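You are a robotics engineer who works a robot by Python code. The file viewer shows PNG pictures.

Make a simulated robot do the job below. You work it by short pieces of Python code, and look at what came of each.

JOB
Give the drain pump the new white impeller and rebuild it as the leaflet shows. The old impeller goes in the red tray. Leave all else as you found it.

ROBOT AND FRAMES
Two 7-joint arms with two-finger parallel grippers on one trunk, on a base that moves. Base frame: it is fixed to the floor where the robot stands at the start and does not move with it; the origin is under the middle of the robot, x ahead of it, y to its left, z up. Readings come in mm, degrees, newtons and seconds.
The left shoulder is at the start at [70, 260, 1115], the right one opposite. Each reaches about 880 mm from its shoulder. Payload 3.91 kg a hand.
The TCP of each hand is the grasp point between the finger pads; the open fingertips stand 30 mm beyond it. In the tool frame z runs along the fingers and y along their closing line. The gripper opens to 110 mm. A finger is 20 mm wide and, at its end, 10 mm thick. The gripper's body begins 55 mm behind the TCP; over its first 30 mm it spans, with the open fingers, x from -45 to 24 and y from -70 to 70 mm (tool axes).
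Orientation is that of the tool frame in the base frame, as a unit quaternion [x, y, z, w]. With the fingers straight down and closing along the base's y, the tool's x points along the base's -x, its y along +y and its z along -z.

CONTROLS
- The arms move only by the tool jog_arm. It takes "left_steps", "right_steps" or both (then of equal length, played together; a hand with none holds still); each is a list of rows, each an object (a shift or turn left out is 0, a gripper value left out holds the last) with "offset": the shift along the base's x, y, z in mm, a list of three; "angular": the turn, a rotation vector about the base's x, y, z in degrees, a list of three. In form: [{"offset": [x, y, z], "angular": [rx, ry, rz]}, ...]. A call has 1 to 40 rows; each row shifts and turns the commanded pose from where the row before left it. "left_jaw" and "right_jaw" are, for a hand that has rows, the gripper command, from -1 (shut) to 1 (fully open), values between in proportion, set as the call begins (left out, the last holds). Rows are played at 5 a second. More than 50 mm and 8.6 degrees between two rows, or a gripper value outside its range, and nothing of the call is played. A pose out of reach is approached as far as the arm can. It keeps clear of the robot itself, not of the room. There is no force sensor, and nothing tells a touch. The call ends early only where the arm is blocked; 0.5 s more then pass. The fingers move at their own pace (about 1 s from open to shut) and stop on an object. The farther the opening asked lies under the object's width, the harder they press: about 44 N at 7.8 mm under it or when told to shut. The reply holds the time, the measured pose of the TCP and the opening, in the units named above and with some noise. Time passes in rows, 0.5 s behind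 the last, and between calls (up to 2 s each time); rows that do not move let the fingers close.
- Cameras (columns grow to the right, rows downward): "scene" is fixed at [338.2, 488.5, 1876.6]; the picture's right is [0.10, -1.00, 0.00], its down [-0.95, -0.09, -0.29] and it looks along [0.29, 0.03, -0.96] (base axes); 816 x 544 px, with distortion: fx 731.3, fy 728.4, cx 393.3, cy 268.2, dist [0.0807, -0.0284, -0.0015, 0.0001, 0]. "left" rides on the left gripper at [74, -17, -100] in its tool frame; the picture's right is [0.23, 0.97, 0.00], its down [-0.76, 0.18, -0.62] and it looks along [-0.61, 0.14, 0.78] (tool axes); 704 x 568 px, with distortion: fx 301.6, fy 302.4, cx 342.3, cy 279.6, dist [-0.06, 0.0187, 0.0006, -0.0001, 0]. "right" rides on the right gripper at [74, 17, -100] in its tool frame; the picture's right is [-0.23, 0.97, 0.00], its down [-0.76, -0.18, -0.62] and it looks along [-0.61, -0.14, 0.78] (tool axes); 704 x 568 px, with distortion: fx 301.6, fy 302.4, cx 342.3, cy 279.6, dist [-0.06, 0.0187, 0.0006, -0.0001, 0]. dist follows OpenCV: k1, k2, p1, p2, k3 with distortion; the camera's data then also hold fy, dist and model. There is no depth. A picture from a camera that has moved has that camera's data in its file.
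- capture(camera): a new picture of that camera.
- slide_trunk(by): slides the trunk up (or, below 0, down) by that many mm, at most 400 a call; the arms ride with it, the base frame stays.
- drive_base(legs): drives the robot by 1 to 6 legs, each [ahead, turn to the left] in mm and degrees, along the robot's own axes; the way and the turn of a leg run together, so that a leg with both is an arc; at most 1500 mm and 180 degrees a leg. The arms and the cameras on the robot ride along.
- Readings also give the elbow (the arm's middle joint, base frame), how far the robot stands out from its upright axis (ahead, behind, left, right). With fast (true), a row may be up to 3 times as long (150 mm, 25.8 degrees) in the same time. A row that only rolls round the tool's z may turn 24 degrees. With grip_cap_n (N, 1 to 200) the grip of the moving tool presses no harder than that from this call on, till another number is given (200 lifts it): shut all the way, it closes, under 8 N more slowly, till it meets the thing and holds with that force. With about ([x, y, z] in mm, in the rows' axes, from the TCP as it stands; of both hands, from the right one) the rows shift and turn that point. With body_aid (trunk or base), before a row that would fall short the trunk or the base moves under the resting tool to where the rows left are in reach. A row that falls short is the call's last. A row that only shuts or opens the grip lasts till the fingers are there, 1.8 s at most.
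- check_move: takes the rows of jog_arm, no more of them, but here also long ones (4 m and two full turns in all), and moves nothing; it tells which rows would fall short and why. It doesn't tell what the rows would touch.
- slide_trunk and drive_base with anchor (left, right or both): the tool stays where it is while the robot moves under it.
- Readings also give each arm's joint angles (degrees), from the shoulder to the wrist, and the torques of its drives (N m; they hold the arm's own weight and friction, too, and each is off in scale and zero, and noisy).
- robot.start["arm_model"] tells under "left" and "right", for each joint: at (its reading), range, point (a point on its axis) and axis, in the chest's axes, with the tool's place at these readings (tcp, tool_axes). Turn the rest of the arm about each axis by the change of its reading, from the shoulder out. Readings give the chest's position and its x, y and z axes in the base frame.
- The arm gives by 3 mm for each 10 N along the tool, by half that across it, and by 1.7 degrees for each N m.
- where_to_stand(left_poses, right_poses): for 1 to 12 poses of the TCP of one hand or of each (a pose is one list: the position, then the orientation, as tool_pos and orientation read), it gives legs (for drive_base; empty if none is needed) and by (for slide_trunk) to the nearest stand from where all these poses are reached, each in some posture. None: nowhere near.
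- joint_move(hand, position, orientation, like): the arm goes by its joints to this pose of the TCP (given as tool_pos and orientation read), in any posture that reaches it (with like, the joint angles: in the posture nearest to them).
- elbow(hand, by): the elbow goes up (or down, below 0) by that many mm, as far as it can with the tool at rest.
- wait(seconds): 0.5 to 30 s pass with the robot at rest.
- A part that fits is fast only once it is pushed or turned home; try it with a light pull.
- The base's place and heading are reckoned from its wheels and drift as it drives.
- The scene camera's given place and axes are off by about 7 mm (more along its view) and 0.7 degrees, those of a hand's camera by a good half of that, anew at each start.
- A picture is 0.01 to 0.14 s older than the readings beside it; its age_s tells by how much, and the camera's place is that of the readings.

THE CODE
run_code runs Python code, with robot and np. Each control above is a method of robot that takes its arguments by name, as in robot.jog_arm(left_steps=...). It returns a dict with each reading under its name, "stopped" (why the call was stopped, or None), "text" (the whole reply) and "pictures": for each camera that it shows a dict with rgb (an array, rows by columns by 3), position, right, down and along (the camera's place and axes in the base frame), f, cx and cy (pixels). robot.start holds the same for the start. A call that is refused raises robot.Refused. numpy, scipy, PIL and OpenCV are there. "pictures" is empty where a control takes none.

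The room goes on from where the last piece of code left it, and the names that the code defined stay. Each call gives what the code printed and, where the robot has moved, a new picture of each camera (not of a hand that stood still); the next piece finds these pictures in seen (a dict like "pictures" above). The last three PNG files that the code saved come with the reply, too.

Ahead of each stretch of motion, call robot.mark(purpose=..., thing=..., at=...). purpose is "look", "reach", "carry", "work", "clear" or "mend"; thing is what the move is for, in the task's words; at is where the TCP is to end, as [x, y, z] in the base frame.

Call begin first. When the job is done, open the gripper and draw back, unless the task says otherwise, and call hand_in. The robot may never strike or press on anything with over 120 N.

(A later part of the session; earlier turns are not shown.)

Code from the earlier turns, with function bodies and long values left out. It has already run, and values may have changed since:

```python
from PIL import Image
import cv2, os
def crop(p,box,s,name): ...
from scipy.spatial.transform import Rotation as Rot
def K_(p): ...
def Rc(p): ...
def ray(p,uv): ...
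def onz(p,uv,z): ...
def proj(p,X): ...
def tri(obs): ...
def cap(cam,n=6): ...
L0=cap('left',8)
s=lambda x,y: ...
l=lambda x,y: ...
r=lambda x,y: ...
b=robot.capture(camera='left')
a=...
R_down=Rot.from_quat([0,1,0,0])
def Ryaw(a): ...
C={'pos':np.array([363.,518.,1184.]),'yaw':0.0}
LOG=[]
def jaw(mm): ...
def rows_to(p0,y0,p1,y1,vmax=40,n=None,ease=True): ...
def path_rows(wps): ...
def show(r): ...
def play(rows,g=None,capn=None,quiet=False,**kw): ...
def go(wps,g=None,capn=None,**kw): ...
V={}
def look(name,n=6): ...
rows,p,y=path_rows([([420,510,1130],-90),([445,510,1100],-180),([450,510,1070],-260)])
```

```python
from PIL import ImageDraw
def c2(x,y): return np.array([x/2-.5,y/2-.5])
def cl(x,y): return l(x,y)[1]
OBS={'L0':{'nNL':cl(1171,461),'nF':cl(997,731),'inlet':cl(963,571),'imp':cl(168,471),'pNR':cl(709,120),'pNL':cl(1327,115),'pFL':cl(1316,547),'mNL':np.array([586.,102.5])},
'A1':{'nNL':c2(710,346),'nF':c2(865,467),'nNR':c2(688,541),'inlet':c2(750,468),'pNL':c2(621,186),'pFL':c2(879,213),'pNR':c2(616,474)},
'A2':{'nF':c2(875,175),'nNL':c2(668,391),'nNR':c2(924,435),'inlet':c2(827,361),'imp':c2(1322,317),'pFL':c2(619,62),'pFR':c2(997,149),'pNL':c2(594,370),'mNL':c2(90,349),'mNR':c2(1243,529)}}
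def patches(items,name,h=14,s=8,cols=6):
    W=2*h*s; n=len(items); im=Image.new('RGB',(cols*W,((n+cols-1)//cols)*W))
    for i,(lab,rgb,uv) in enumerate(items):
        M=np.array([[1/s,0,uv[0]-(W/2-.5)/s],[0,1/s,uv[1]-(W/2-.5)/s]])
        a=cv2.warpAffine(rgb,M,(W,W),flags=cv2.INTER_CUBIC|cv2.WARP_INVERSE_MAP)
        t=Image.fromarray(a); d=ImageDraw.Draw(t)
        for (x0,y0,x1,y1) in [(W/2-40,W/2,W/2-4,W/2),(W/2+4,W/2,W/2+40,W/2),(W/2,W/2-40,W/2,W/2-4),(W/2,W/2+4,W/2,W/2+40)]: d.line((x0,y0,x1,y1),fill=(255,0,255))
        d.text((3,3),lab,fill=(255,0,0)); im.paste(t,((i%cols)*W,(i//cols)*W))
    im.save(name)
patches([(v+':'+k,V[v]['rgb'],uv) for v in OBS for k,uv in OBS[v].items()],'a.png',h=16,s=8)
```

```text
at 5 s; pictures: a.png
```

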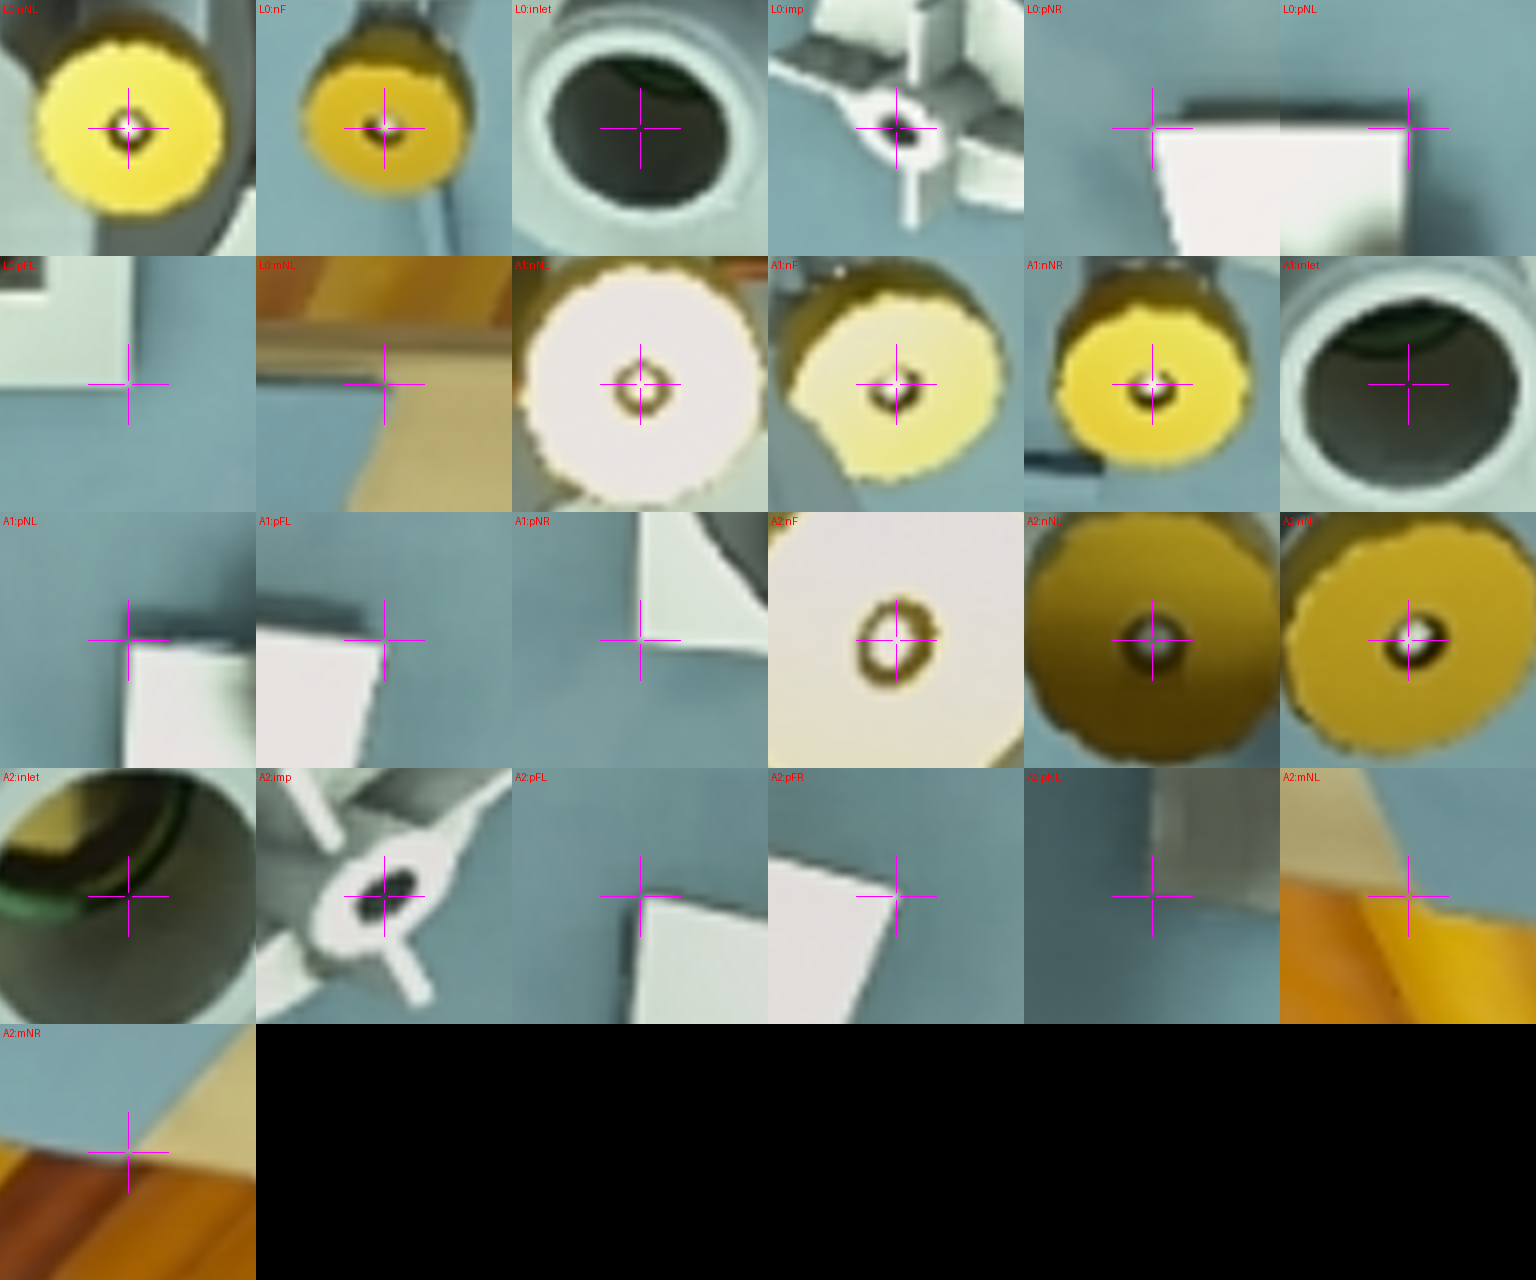

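```python
def adj(v,k,dx,dy): OBS[v][k]=OBS[v][k]+np.array([dx,dy])/8
for a in [('L0','nNL',2,2),('L0','nF',1,0),('L0','inlet',0,4),('L0','imp',3,2),('L0','pNR',-2,-6),('L0','pNL',2,-6),('L0','pFL',2,4),('L0','mNL',9,6),
('A1','nNL',2,4),('A1','nF',0,4),('A1','nNR',1,4),('A1','inlet',3,9),('A1','pNL',2,1),('A1','pFL',2,2),('A1','pNR',-4,1),
('A2','nF',0,2),('A2','nNL',2,3),('A2','nNR',7,1),('A2','imp',2,0),('A2','pFL',2,-2),('A2','pFR',2,-2),('A2','pNL',0,2),('A2','mNL',2,2),('A2','mNR',-2,8)]: adj(*a)
del OBS['A2']['inlet']
from scipy.optimize import least_squares
# nominal mount from start data
def nominal():
    Rt=R_down.as_matrix()
    r=np.array([0.2276,0.9737,0]); al=np.array([-0.6075,0.1415,0.7817]); al/=np.linalg.norm(al); r-=al*(r@al); r/=np.linalg.norm(r)
    return np.array([74.,-17,-100]),np.array([r,np.cross(al,r),al])
t_nom,M_nom=nominal(); print(M_nom)
CAL=np.zeros(6)
def camfrom(pos,Rt,cal=None):
    cal=CAL if cal is None else cal
    t=t_nom+cal[:3]; M=M_nom@Rot.from_rotvec(cal[3:],degrees=True).as_matrix().T
    Rm=Rt.as_matrix(); A=M@Rm.T
    return dict(position=pos+Rm@t,right=A[0],down=A[1],along=A[2],f=301.6,fy=302.4,cx=342.3,cy=279.6,dist=L0['dist'])
def vcam(v,d=np.zeros(6),cal=None):
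    pos,yaw=V[v]['cmd']
    return camfrom(pos+d[:3],Rot.from_rotvec(d[3:],degrees=True)*Ryaw(yaw),cal)
PT={};DV={}
def BA(sp=0.4,sr=0.1,spx=0.4,verbose=True):
    global CAL
    vs=list(OBS); cnt={}
    for v in vs:
        for k in OBS[v]: cnt.setdefault(k,[]).append(v)
    ks=[k for k in cnt if len(cnt[k])>1]
    X0=[tri([(vcam(v),OBS[v][k]) for v in cnt[k]])[0] for k in ks]
    def un(x): return x[:6],x[6:6+6*len(vs)].reshape(-1,6),x[6+6*len(vs):].reshape(-1,3)
    def f(x):
        cal,d,X=un(x); res=[cal[:3]/3,cal[3:]/0.5,(d[:,:3]/sp).ravel(),(d[:,3:]/sr).ravel()]
        for i,v in enumerate(vs):
            kk=[k for k in OBS[v] if k in ks]
            res.append(((proj(vcam(v,d[i],cal),X[[ks.index(k) for k in kk]])-np.array([OBS[v][k] for k in kk]))/spx).ravel())
        return np.concatenate(res)
    o=least_squares(f,np.r_[CAL,np.zeros(6*len(vs)),np.ravel(X0)],loss='soft_l1',f_scale=2)
    cal,d,X=un(o.x); CAL=cal; sd=np.sqrt(np.diag(np.linalg.inv(o.jac.T@o.jac))); sc,sdv,sX=un(sd)
    for i,k in enumerate(ks): PT[k]=X[i]
    for i,v in enumerate(vs): DV[v]=d[i]
    if verbose:
        print('cal',cal,'+-',sc,'cost',o.cost)
        for i,v in enumerate(vs): print(v,d[i],'maxres',max((round(float(np.abs(proj(vcam(v,d[i]),PT[k])-OBS[v][k]).max()),2),k) for k in OBS[v] if k in ks))
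        for i,k in enumerate(ks): print(k,X[i],sX[i])
BA()
for v in OBS: print(v,V[v]['position']-vcam(v,cal=np.zeros(6))['position'])
```

```text
[[ 0.23  0.97  0.  ]
 [-0.76  0.18 -0.62]
 [-0.61  0.14  0.78]]
cal [ 0.16  0.91  0.03 -0.11  0.12 -0.01] +- [1.7  0.93 3.   0.1  0.22 0.45] cost 5.805453535542403
L0 [ 0.18 -0.13  0.17 -0.03 -0.03 -0.  ] maxres (0.47, 'pNL')
A1 [-0.06  0.36 -0.02  0.05 -0.01  0.03] maxres (0.4, 'pFL')
A2 [-0.12 -0.21 -0.15 -0.02  0.01 -0.02] maxres (0.66, 'pNL')
nNL [ 427.48  511.04 1002.56] [0.45 0.43 3.88]
nF [ 512.61  480.95 1001.81] [1.27 0.96 3.96]
inlet [ 460.63  468.87 1012.3 ] [0.91 0.84 3.99]
imp [559.62 192.41 886.  ] [3.09 3.6  4.94]
pNR [413.15 367.45 876.28] [1.29 1.63 5.05]
pNL [373.36 537.43 878.23] [0.67 0.64 4.66]
pFL [507.91 569.15 879.05] [1.21 1.15 4.86]
mNL [270.23 811.21 867.52] [2.78 3.09 4.68]
nNR [ 449.59  416.52 1001.87] [0.92 1.35 4.02]
L0 [0.2 1.4 0.8]
A1 [-0.42  2.86  1.  ]
A2 [-0.82  0.51  0.  ]
at 5 s; pictures: none, as the robot has not moved
```

```python
def toolcam(): return camfrom(np.zeros(3),Rot.identity())
def overlay(rgb,box,s,lines,name,pts=[]):
    im=Image.fromarray(rgb).crop(box); im=im.resize((int(im.width*s),int(im.height*s)),Image.BICUBIC); d=ImageDraw.Draw(im)
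    T=lambda uv:[((u+.5-box[0])*s,(v+.5-box[1])*s) for u,v in uv]
    for ln in lines:
        col=(255,0,255)
        if isinstance(ln,tuple): ln,col=ln
        d.line(T(ln),fill=col)
    for (x,y) in T(pts): d.line((x-5,y,x+5,y),fill=(255,0,0)); d.line((x,y-5,x,y+5),fill=(255,0,0))
    im.save(name); return im
def fingers(op):
    tc=toolcam(); out=[]
    for sg in (-1,1):
        y=sg*op/2
        out.append(proj(tc,np.array([[10,y,-10],[10,y,30],[-10,y,30],[-10,y,-10]])))
        out.append(proj(tc,np.array([[10,y,30],[10,y+sg*10,30],[10,y+sg*10,15]])))
    return out
overlay(V['A1']['rgb'],(200,180,480,330),5.5,fingers(60),'a.png')
overlay(V['L0']['rgb'],(140,170,520,330),4,fingers(110),'b.png')
```

```text
at 5 s; pictures: a.png, b.png
```

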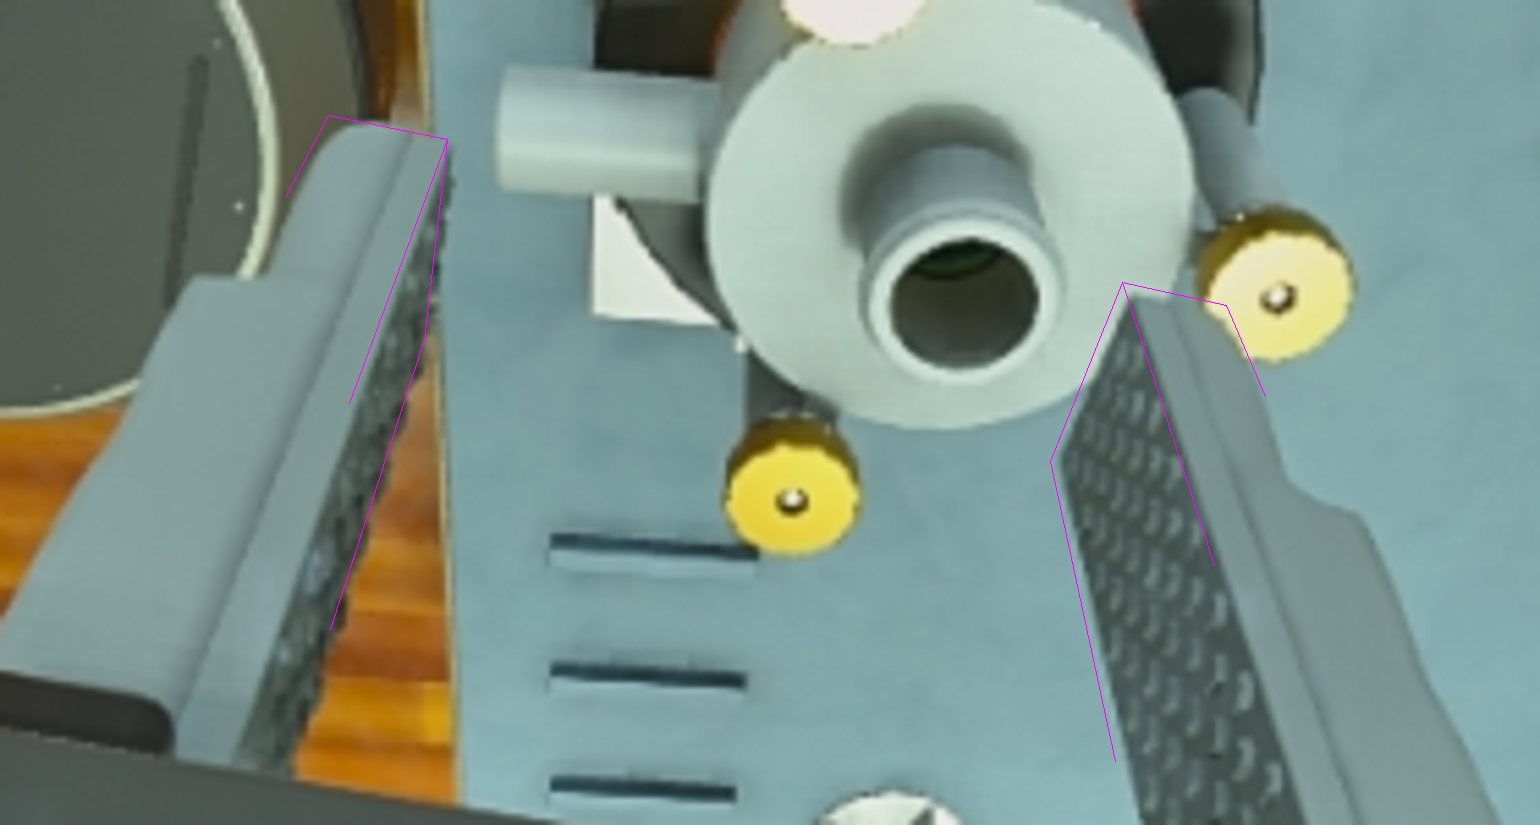

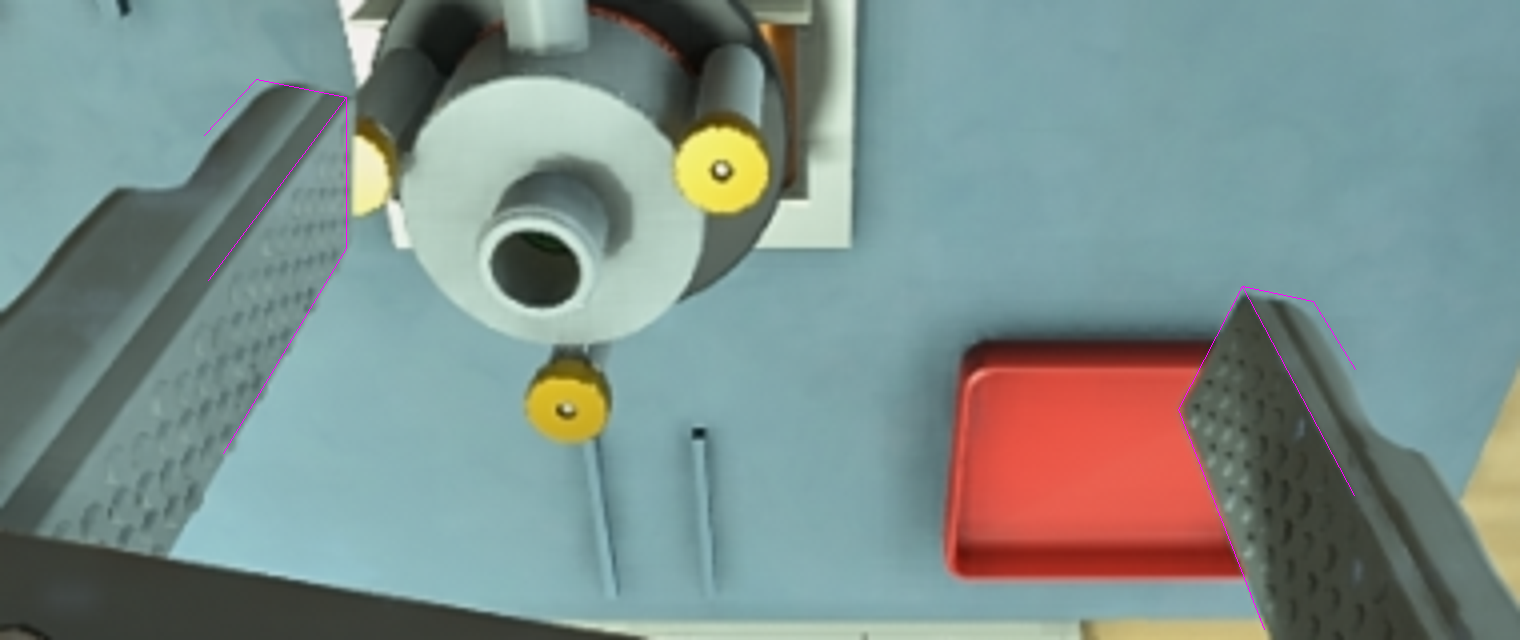

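```python
fa=lambda x,y:np.array([200+x/5.5-.5,180+y/5.5-.5]); fb=lambda x,y:np.array([140+x/4-.5,170+y/4-.5])
FOBS=[([10,-30,30],fa(449,139)),([10,30,30],fa(1128,295)),([-10,30,30],fa(1058,460)),([10,-55,30],fb(351,97)),([10,55,30],fb(1247,292)),([-10,55,30],fb(1183,410)),([-10,-55,30],fb(352,245))]
def BA(sp=0.4,sr=0.1,spx=0.4,verbose=True):
    global CAL
    vs=list(OBS); cnt={}
    for v in vs:
        for k in OBS[v]: cnt.setdefault(k,[]).append(v)
    ks=[k for k in cnt if len(cnt[k])>1]
    X0=[tri([(vcam(v),OBS[v][k]) for v in cnt[k]])[0] for k in ks]
    FX=np.array([a for a,b in FOBS],float); FU=np.array([b for a,b in FOBS])
    def un(x): return x[:6],x[6:6+6*len(vs)].reshape(-1,6),x[6+6*len(vs):].reshape(-1,3)
    def f(x):
        cal,d,X=un(x); res=[cal[:3]/3,cal[3:]/0.5,(d[:,:3]/sp).ravel(),(d[:,3:]/sr).ravel()]
        res.append(((proj(camfrom(np.zeros(3),Rot.identity(),cal),FX)-FU)/0.7).ravel())
        for i,v in enumerate(vs):
            kk=[k for k in OBS[v] if k in ks]
            res.append(((proj(vcam(v,d[i],cal),X[[ks.index(k) for k in kk]])-np.array([OBS[v][k] for k in kk]))/spx).ravel())
        return np.concatenate(res)
    o=least_squares(f,np.r_[CAL,np.zeros(6*len(vs)),np.ravel(X0)],loss='soft_l1',f_scale=2)
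    cal,d,X=un(o.x); CAL=cal; sd=np.sqrt(np.diag(np.linalg.inv(o.jac.T@o.jac))); sc,sdv,sX=un(sd)
    for i,k in enumerate(ks): PT[k]=X[i]
    for i,v in enumerate(vs): DV[v]=d[i]
    if verbose:
        print('cal',cal,'+-',sc,'cost',o.cost,'fres',np.abs(proj(toolcam(),FX)-FU).max())
        for i,v in enumerate(vs): print(v,d[i],'maxres',max((round(float(np.abs(proj(vcam(v,d[i]),PT[k])-OBS[v][k]).max()),2),k) for k in OBS[v] if k in ks))
        for i,k in enumerate(ks): print(k,X[i],sX[i])
BA()
n=PT['nNL']
go([([n[0],n[1],1046],-275)],g=40)
look('A3')
Image.fromarray(V['A3']['rgb']).resize((1408,1136),Image.BICUBIC).save('a.png')
def pred(v,keys):
    c=vcam(v); o={}
    for k in keys:
        uv=proj(c,PT[k])
        if 5<uv[0]<699 and 5<uv[1]<330: o[k]=uv
    return o
OBS['A3']=pred('A3',PT)
patches([(k,V['A3']['rgb'],uv) for k,uv in OBS['A3'].items()],'b.png',h=16,s=8)
```

```text
cal [ 0.01 -0.01  0.31 -0.12  0.11 -0.31] +- [0.48 0.41 0.44 0.09 0.17 0.19] cost 12.516317774004502 fres 1.6719100008005796
L0 [ 0.07 -0.01  0.12 -0.02 -0.01  0.01] maxres (0.44, 'pNL')
A1 [ 0.1   0.46 -0.02  0.06 -0.04  0.03] maxres (0.38, 'pFL')
A2 [-0.17 -0.46 -0.11 -0.02  0.02 -0.03] maxres (0.63, 'pNL')
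nNL [ 427.26  511.15 1002.48] [0.36 0.4  1.16]
nF [ 512.49  481.54 1001.72] [0.55 0.61 1.37]
inlet [ 460.57  469.17 1012.29] [0.68 0.66 1.56]
imp [560.86 193.8  886.37] [1.64 2.79 3.06]
pNR [413.75 367.64 876.41] [0.89 1.5  3.56]
pNL [373.07 537.22 878.38] [0.57 0.55 2.68]
pFL [507.31 569.63 879.17] [0.82 0.71 2.97]
mNL [268.54 810.34 867.45] [1.47 2.38 2.89]
nNR [ 449.83  416.81 1001.76] [0.52 0.95 1.56]
t 8.5 cmd [ 427.26  511.15 1046.  ] -275.0 err [1.84 0.25 1.3 ] [-0.08  0.08  0.06] open 40.1 stopped None
   j [-17.3, 136.2, 7.8, 105.7, -61.1, 37.4, -148.8] tq [16.21, 15.83, 4.59, -3.53, 0.11, -0.15, 0.06] chest [0.4, 1.0, 1114.0]
at 9 s; pictures: scene, left, a.png, b.png
```

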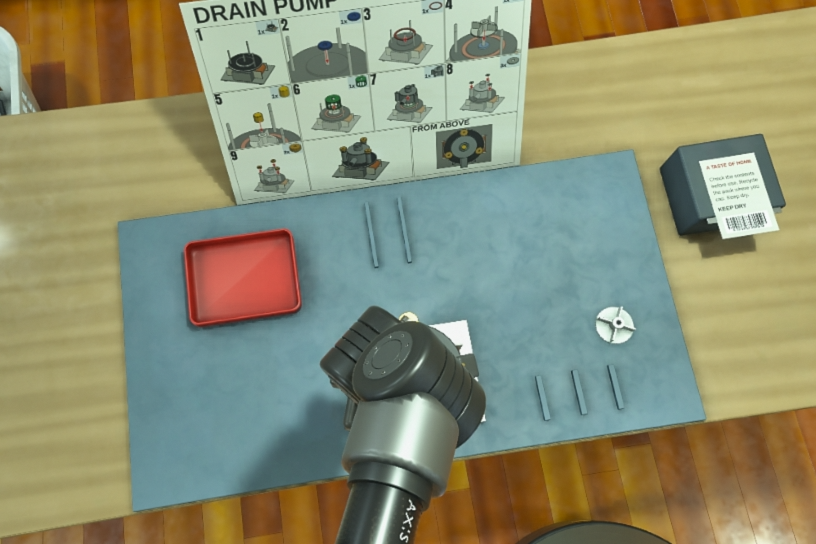

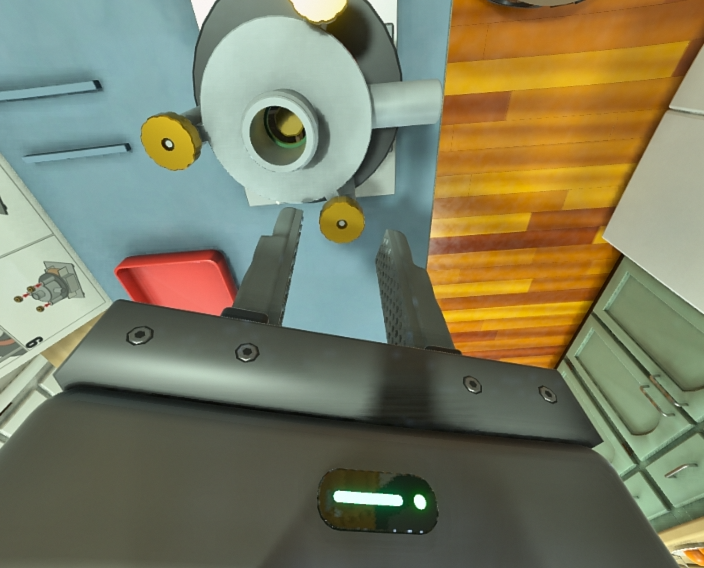

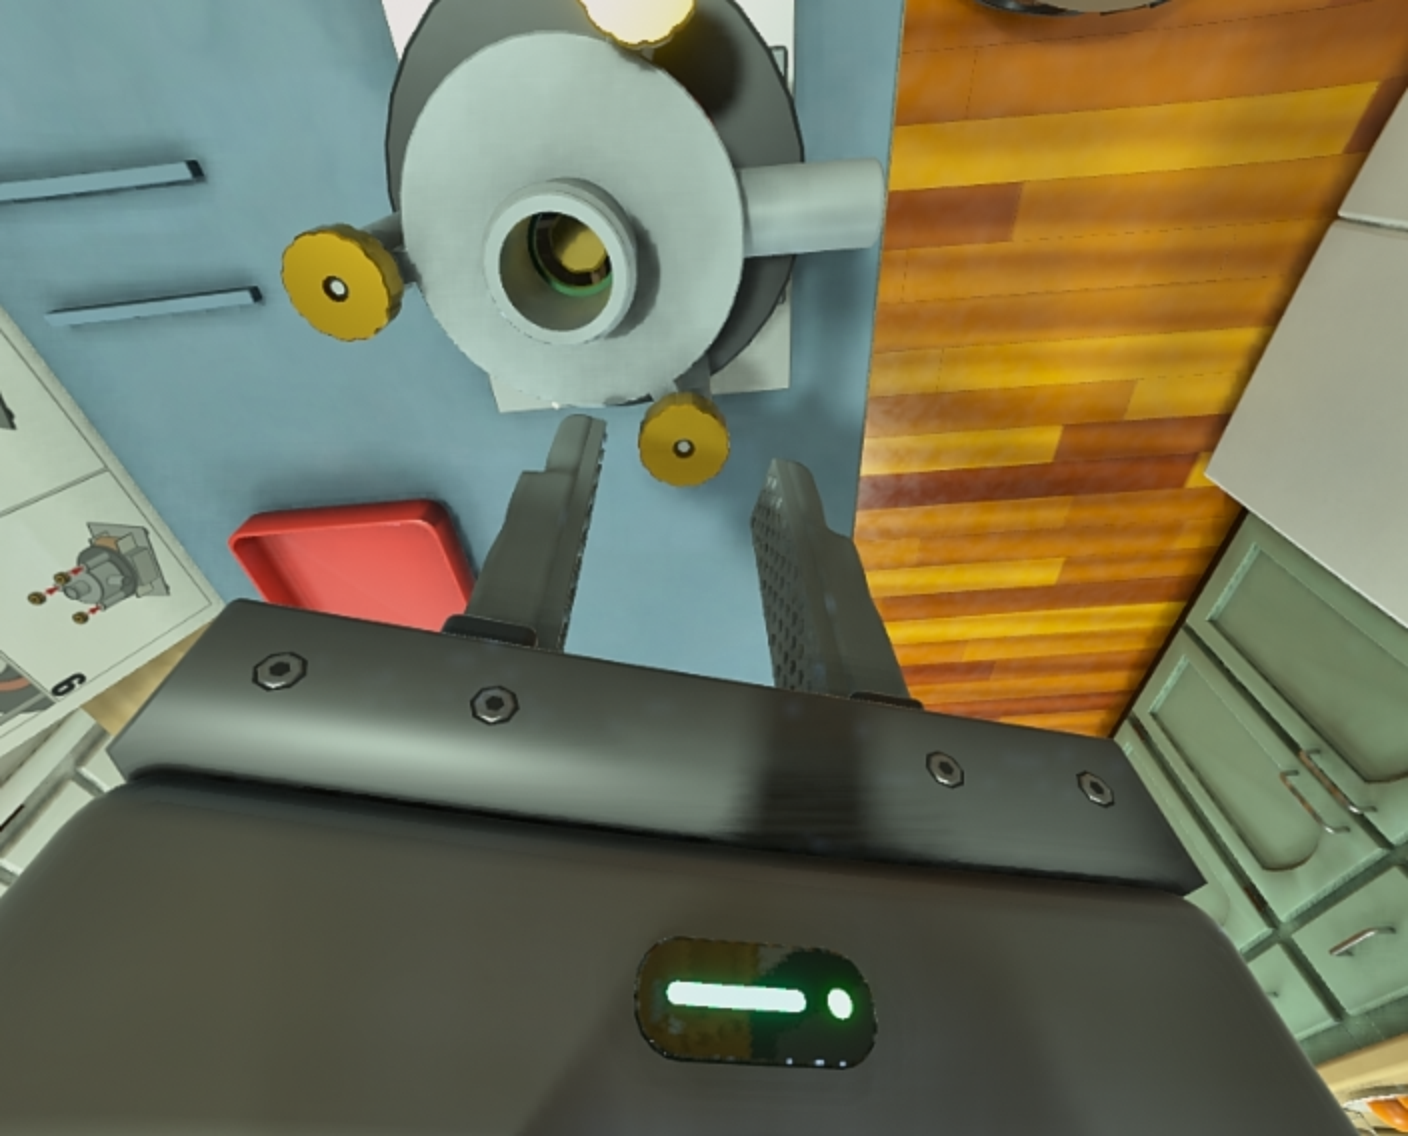

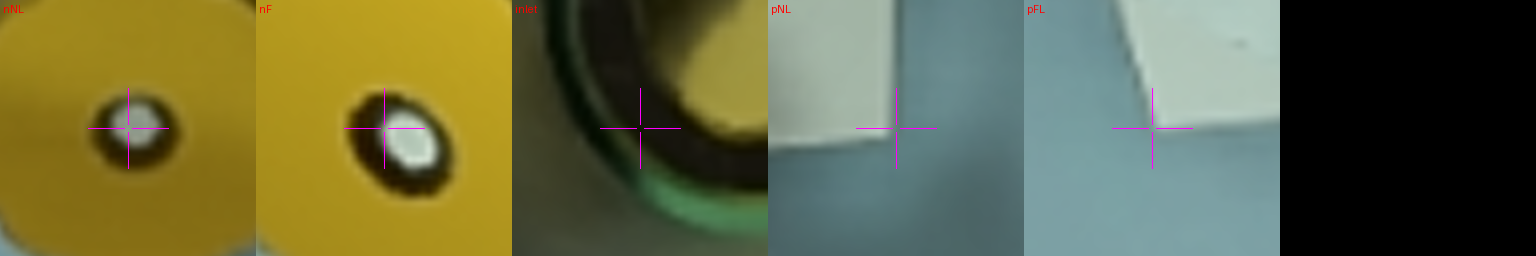

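```python
for a in [('A3','nNL',8,5),('A3','nF',16,17),('A3','pNL',-1,9),('A3','pFL',5,3)]: adj(*a)
del OBS['A3']['inlet']
BA()
def circ(c,rad,n=60):
    a=np.linspace(0,2*np.pi,n); return np.c_[c[0]+rad*np.cos(a),c[1]+rad*np.sin(a),np.full(n,c[2])]
def vc(v): return vcam(v,DV.get(v,np.zeros(6)))
def edgefit(views,c0,rad,fitz=True,w=2.5,ang=None,it=4,sign=None,thr=6):
    """fit a horizontal circle to image edges in several views; views: list of (cam,rgb)"""
    from scipy.ndimage import map_coordinates,gaussian_filter
    x=np.r_[c0,rad].astype(float); A=np.linspace(0,2*np.pi,90,endpoint=False)
    P3=lambda x,a:np.c_[x[0]+x[3]*np.cos(a),x[1]+x[3]*np.sin(a),np.full(len(a),x[2])]
    ims=[gaussian_filter(rgb.astype(float),(0.6,0.6,0)) for c,rgb in views]
    for k in range(it):
        data=[]
        for vi,((c,rgb),im) in enumerate(zip(views,ims)):
            a=A if ang is None or ang[vi] is None else np.radians(np.arange(ang[vi][0],ang[vi][1],4.))
            u=proj(c,P3(x,a)); t=proj(c,P3(x,a+0.01))-u; t/=np.linalg.norm(t,axis=1)[:,None]; nn=np.c_[t[:,1],-t[:,0]]
            ss=np.arange(-w,w+.01,0.1); q=u[:,None,:]+nn[:,None,:]*ss[None,:,None]
            val=np.stack([map_coordinates(im[...,ch],[q[...,1],q[...,0]],order=3,mode='nearest') for ch in range(3)],-1)
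            g=np.linalg.norm(np.gradient(val,0.1,axis=1),axis=2); j=g.argmax(1)
            ok=(j>0)&(j<len(ss)-1)&(g.max(1)>thr)&(u[:,0]>3)&(u[:,0]<700)&(u[:,1]>3)
            data.append((c,a[ok],q[np.arange(len(a)),j][ok],nn[ok]))
        def f(y):
            xx=y if fitz is True else (np.r_[y[:2],x[2],y[3]] if fitz is False else np.r_[y[:3],x[3]] if fitz=='r' else np.r_[y[:2],x[2:]])
            return np.concatenate([((proj(c,P3(xx,a))-e)*nn).sum(1) for c,a,e,nn in data if len(a)]+[(y-x)*1e-3])
        o=least_squares(f,x,loss='cauchy',f_scale=0.4); x=o.x
        w=max(1.5,w*0.7)
    return x,np.median(np.abs(o.fun)),len(o.fun)
VW=lambda names:[(vc(v),V[v]['rgb']) for v in names]
allv=['L0','A1','A2','A3']
for k in ['nNL','nF','nNR']: print(k,edgefit(VW(allv if k!='nNR' else ['A1','A2']),PT[k],12))
print('inlet',edgefit(VW(allv),PT['inlet'],12.5))
print('cover',edgefit(VW(allv),np.r_[PT['inlet'][:2],988],43,w=5))
```

```text
cal [-0.04 -0.17  0.17 -0.13  0.16 -0.35] +- [0.44 0.38 0.41 0.08 0.14 0.18] cost 14.903637291345316 fres 1.584836595945717
L0 [ 0.07  0.12  0.09  0.   -0.02  0.02] maxres (0.39, 'nF')
A1 [ 0.03  0.54 -0.07  0.06 -0.02  0.04] maxres (0.39, 'nNL')
A2 [-0.44 -0.3  -0.22  0.    0.04 -0.05] maxres (0.72, 'pNL')
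A3 [ 0.31 -0.29  0.19 -0.02  0.    0.01] maxres (0.24, 'pNL')
nNL [ 427.06  511.34 1002.32] [0.3  0.31 0.79]
nF [ 512.21  482.01 1001.98] [0.48 0.44 0.85]
inlet [ 460.46  469.41 1012.26] [0.67 0.6  1.4 ]
imp [560.88 194.3  886.34] [1.54 2.23 2.5 ]
pNR [413.74 367.82 876.07] [0.86 1.3  3.05]
pNL [372.99 537.62 878.5 ] [0.47 0.46 1.91]
pFL [507.22 570.01 878.53] [0.63 0.63 2.08]
mNL [267.98 810.9  867.1 ] [1.37 2.02 2.38]
nNR [ 449.72  417.16 1001.81] [0.5  0.83 1.35]
nNL (array([ 427.16,  511.22, 1002.38,   11.82]), np.float64(0.20609544419812664), 358)
nF (array([ 512.15,  482.05, 1002.26,   11.79]), np.float64(0.29579729017740297), 342)
nNR (array([ 449.62,  417.45, 1002.53,   11.87]), np.float64(0.21058364531496587), 182)
inlet (array([ 460.1 ,  469.56, 1012.92,   11.69]), np.float64(0.20010107254045492), 364)
cover (array([460.17, 469.54, 986.51,  41.24]), np.float64(0.22342150767295443), 330)
at 9 s; pictures: none, as the robot has not moved
```

```python
def montage(ims,name,cols=2):
    w=max(i.width for i in ims);h=max(i.height for i in ims); M=Image.new('RGB',(w*cols,h*((len(ims)+cols-1)//cols)))
    for i,m in enumerate(ims): M.paste(m,((i%cols)*w,(i//cols)*h))
    M.save(name)
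def around(v,X,h,s,lines=[],pts=[]):
    c=vc(v); u=proj(c,X); box=(int(u[0])-h,int(u[1])-h,int(u[0])+h,int(u[1])+h)
    return overlay(V[v]['rgb'],box,s,[(proj(c,ln[0]),ln[1]) if isinstance(ln,tuple) else proj(c,ln) for ln in lines],'tmp.jpg',[proj(c,q) for q in pts])
ims=[]
for v,k in [('A3','nF'),('A1','nF'),('A1','nNR'),('A2','nNR'),('L0','nF'),('A2','nNL')]:
    n=PT[k]
    ims.append(around(v,n-[0,0,10],42 if v=='A3' else 32,6 if v=='A3' else 8,[circ(n-[0,0,10],12)]))
montage(ims,'a.png',3)
```

```text
at 9 s; pictures: a.png
```

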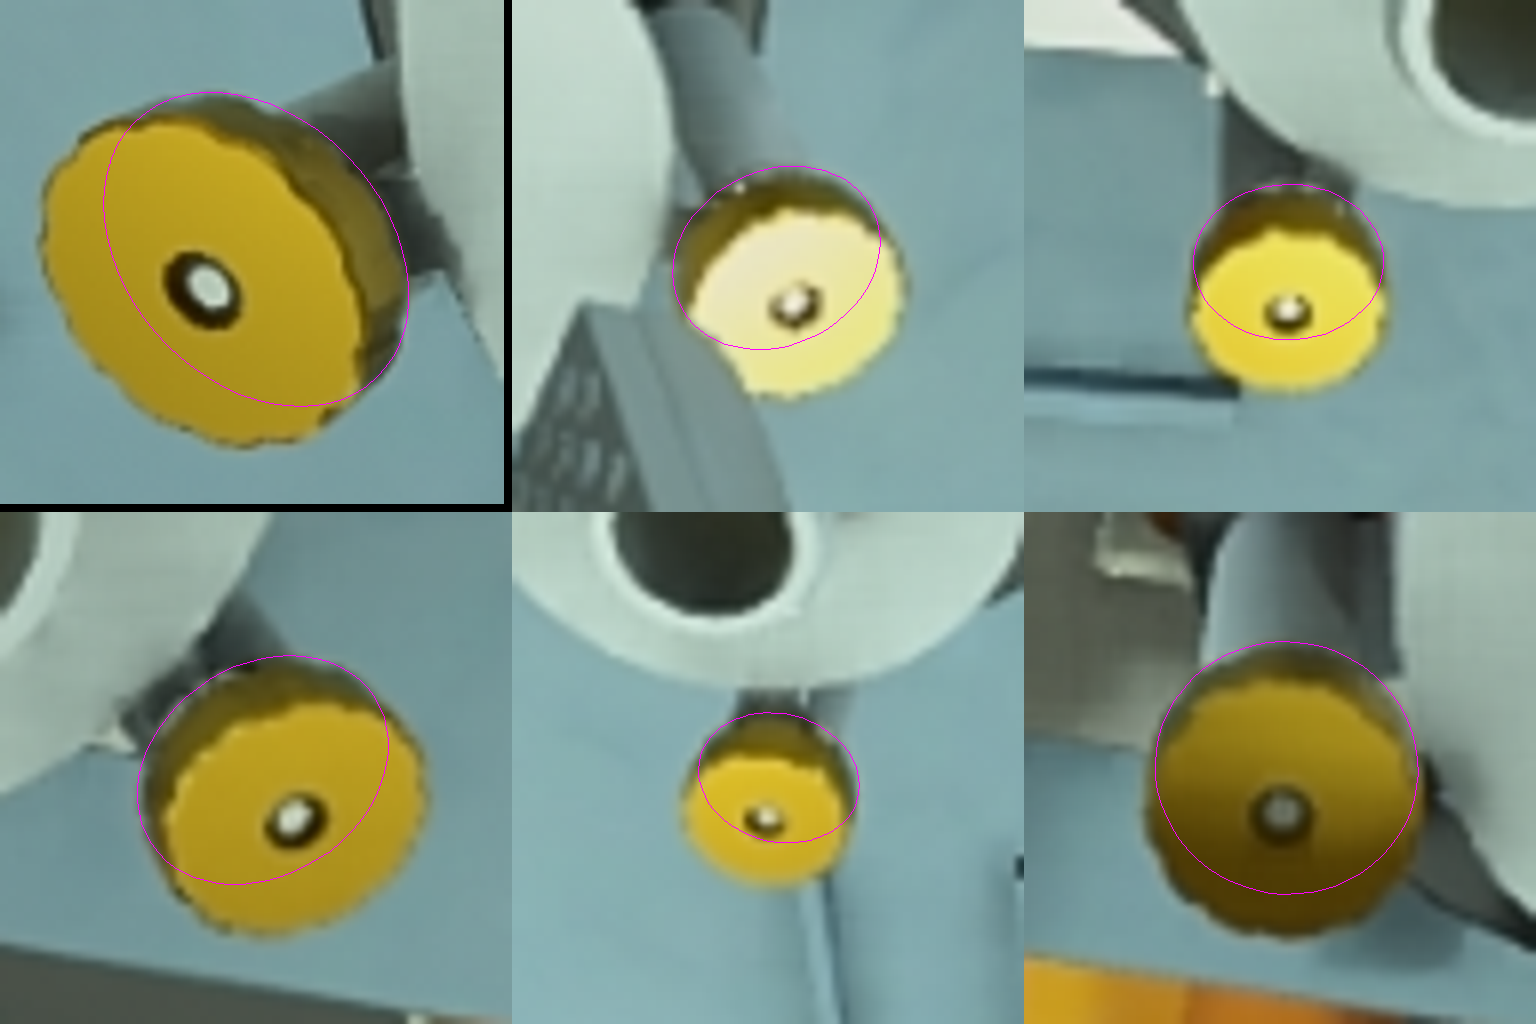

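```python
NUT={'NL':np.array([427.15,511.25]),'F':np.array([512.2,482.05]),'NR':np.array([449.65,417.35])}
ZN=1024.0
def still(n=1): return [{'offset':[0,0,0],'angular':[0,0,0]} for i in range(n)]
go([([*NUT['NL'],ZN],None,12)])
r=play(still(1),g=0)
look('G1')
robot.mark(purpose='work',thing='near left thumb nut',at=[*NUT['NL'],ZN])
go([(C['pos'],C['yaw']+47)])
look('G2')
def z2(v,box=(240,150,440,310),s=4): return Image.fromarray(V[v]['rgb']).crop(box).resize(((box[2]-box[0])*s,(box[3]-box[1])*s),Image.BICUBIC)
montage([z2('G1'),z2('G2')],'a.png')
for v in ['G1','G2']: print(v,edgefit([(vcam(v),V[v]['rgb'])],[*NUT['F'],1002.3],11.8,fitz='xy',w=4))
```

```text
t 9.4 cmd [ 427.15  511.25 1024.  ] -275.0 err [0.15 1.05 1.  ] [-0.08  0.08 -0.11] open 40.1 stopped None
   j [-18.9, 134.6, 7.6, 107.2, -59.6, 34.5, -147.5] tq [16.45, 14.82, 4.51, -3.76, 0.16, -0.23, -0.1] chest [0.5, 1.4, 1114.0]
t 10.1 cmd [ 427.15  511.25 1024.  ] -275.0 err [0.15 2.05 0.1 ] [ 0.08  0.08 -0.27] open 22.5 stopped None
   j [-19.0, 134.6, 7.7, 107.2, -59.6, 34.5, -147.5] tq [17.86, 15.49, 4.63, -3.43, 0.14, -0.33, 0.03] chest [0.4, 1.1, 1114.0]
t 11.0 cmd [ 427.15  511.25 1024.  ] -228.0 err [0.25 2.05 0.2 ] [ 0.05  0.1  -0.31] open 22.4 stopped None
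   j [-20.2, 131.4, 12.7, 106.7, -65.3, 32.9, -101.9] tq [17.84, 15.94, 5.48, -4.22, -0.14, -0.55, 0.11] chest [-0.2, 1.7, 1113.9]
G1 (array([ 511.95,  482.47, 1002.3 ,   11.8 ]), np.float64(0.3355232911982078), 80)
G2 (array([ 511.77,  482.21, 1002.3 ,   11.8 ]), np.float64(0.18769741351560976), 51)
at 11 s; pictures: scene, left, a.png
```

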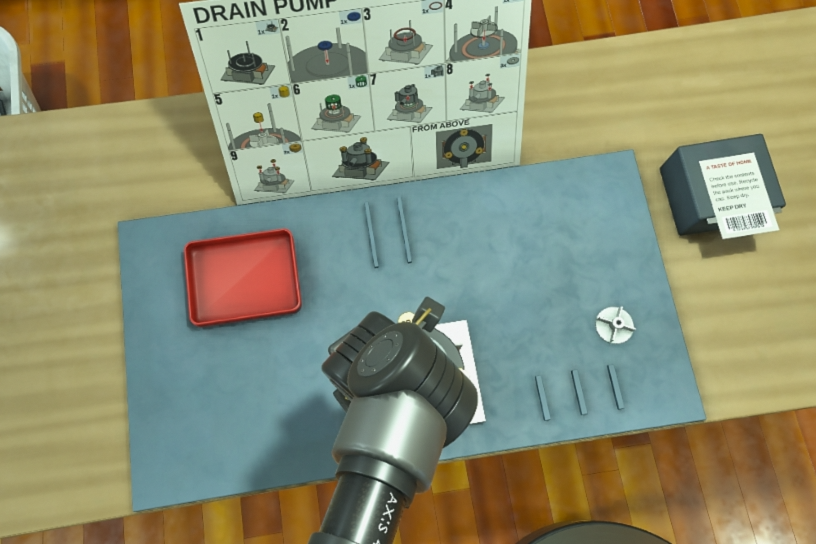

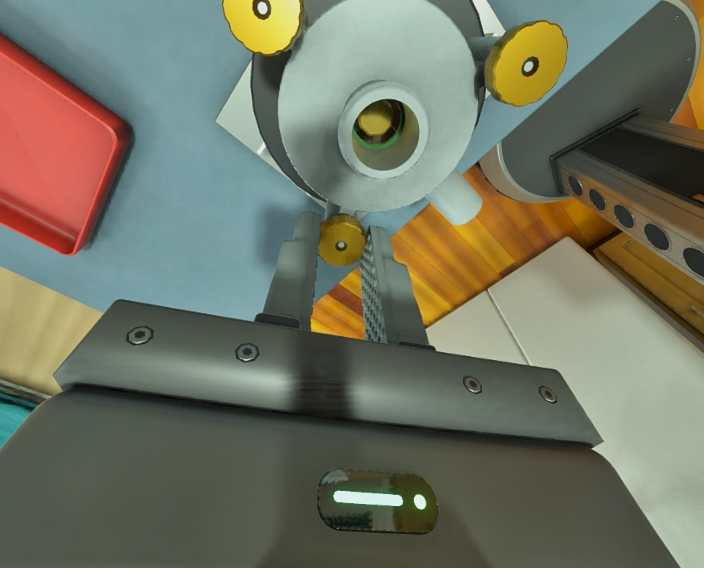

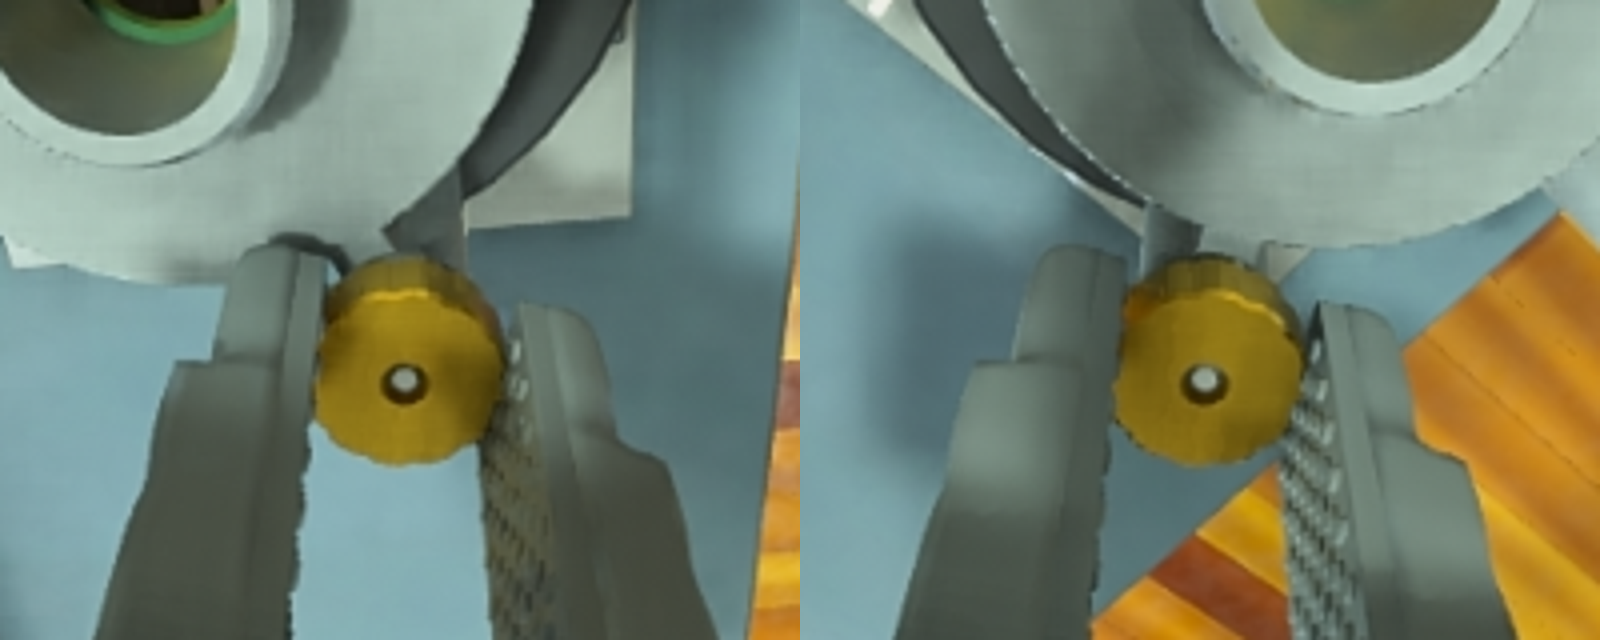

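```python
go([(C['pos'],30)])
look('G3')
montage([z2('G1',(300,200,390,290),8),z2('G3',(300,200,390,290),8)],'a.png')
def ztool(v,c0=(0,0,21.7),rad=11.8,**k): return edgefit([(toolcam(),V[v]['rgb'])],c0,rad,**k)
for v in ['G1','G2','G3']: print(v,ztool(v,fitz='xy',w=3))
```

```text
t 13.7 cmd [ 427.15  511.25 1024.  ] 30.0 err [-0.05  1.35  0.9 ] [ 0.05  0.25 -0.34] open 22.3 stopped None
   j [-22.2, 127.9, 19.2, 105.9, -72.0, 31.1, 154.4] tq [16.11, 15.87, 4.85, -3.66, 0.04, -0.18, -0.04] chest [-0.3, 1.5, 1113.9]
G1 (array([-0.24,  0.35, 21.7 , 11.8 ]), np.float64(0.4288059787404196), 75)
G2 (array([ 0.15,  0.81, 21.7 , 11.8 ]), np.float64(0.39996401797606024), 76)
G3 (array([-0.12,  0.4 , 21.7 , 11.8 ]), np.float64(0.4478733816437306), 80)
at 14 s; pictures: scene, left, a.png
```

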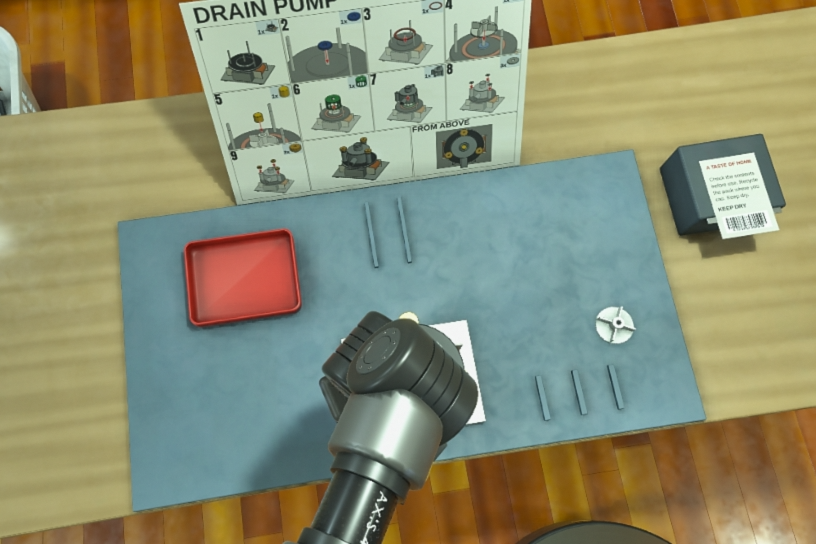

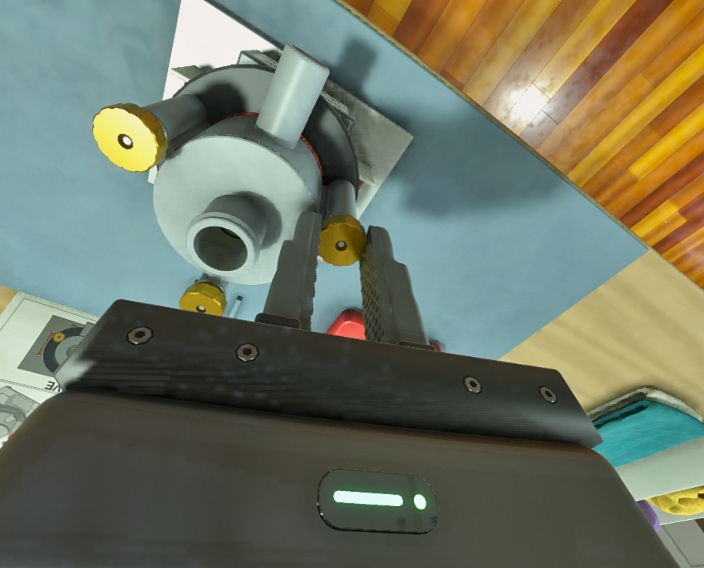

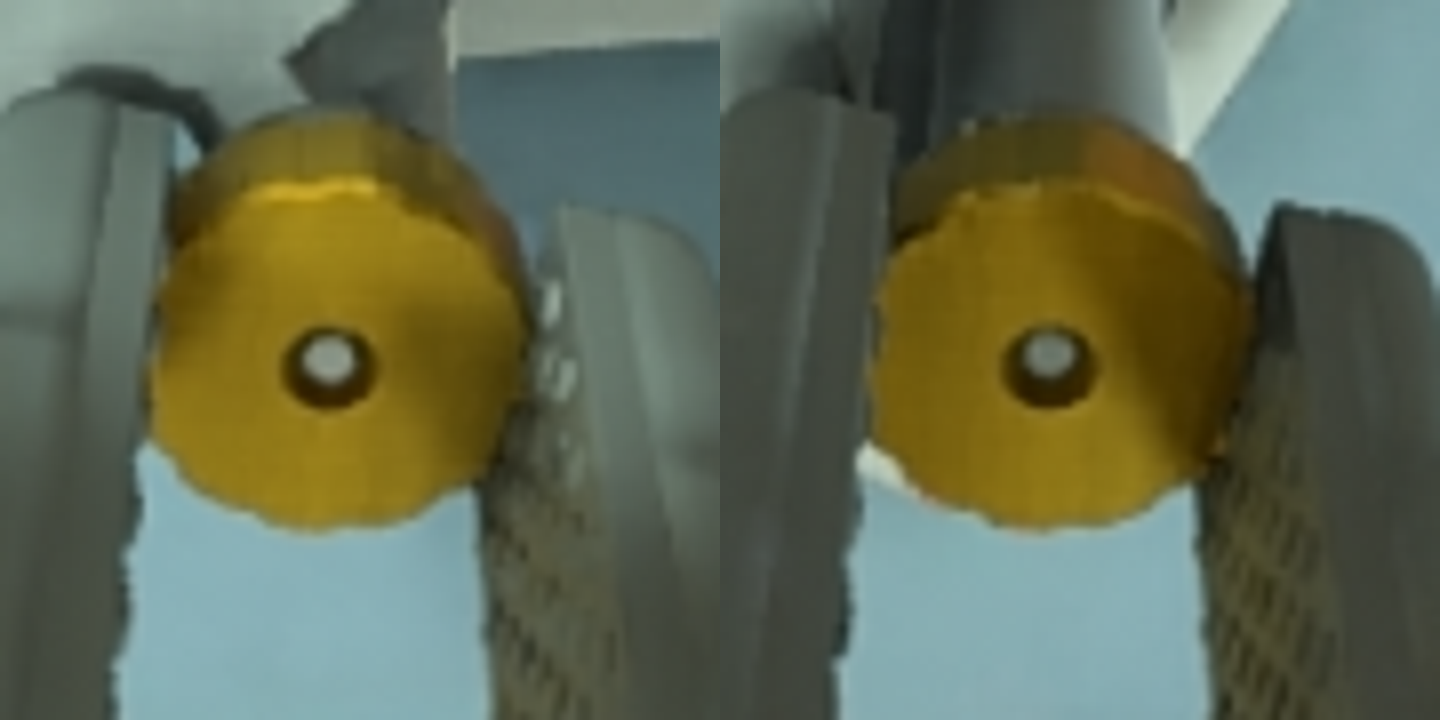

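```python
go([(C['pos']+[0,0,2.5],None)])
look('G4')
montage([z2('G3',(300,200,390,290),8),z2('G4',(300,200,390,290),8)],'a.png')
for v in ['G3','G4']: print(v,edgefit([(vcam(v),V[v]['rgb'])],[*NUT['NR'],1002.3],11.8,fitz='r',w=4))
```

```text
t 14.1 cmd [ 427.15  511.25 1026.5 ] 30.0 err [-0.05  1.35 -1.6 ] [ 0.05  0.25 -0.45] open 22.3 stopped None
   j [-22.1, 128.0, 19.2, 106.0, -72.0, 31.2, 154.5] tq [19.5, 17.38, 6.29, -3.11, 0.02, -0.15, -0.01] chest [-0.3, 0.4, 1116.2]
G3 (array([ 450.74,  417.41, 1000.59,   11.8 ]), np.float64(0.19761412150553428), 87)
G4 (array([ 450.81,  417.48, 1003.14,   11.8 ]), np.float64(0.19421844086709755), 86)
at 14 s; pictures: scene, a.png
```

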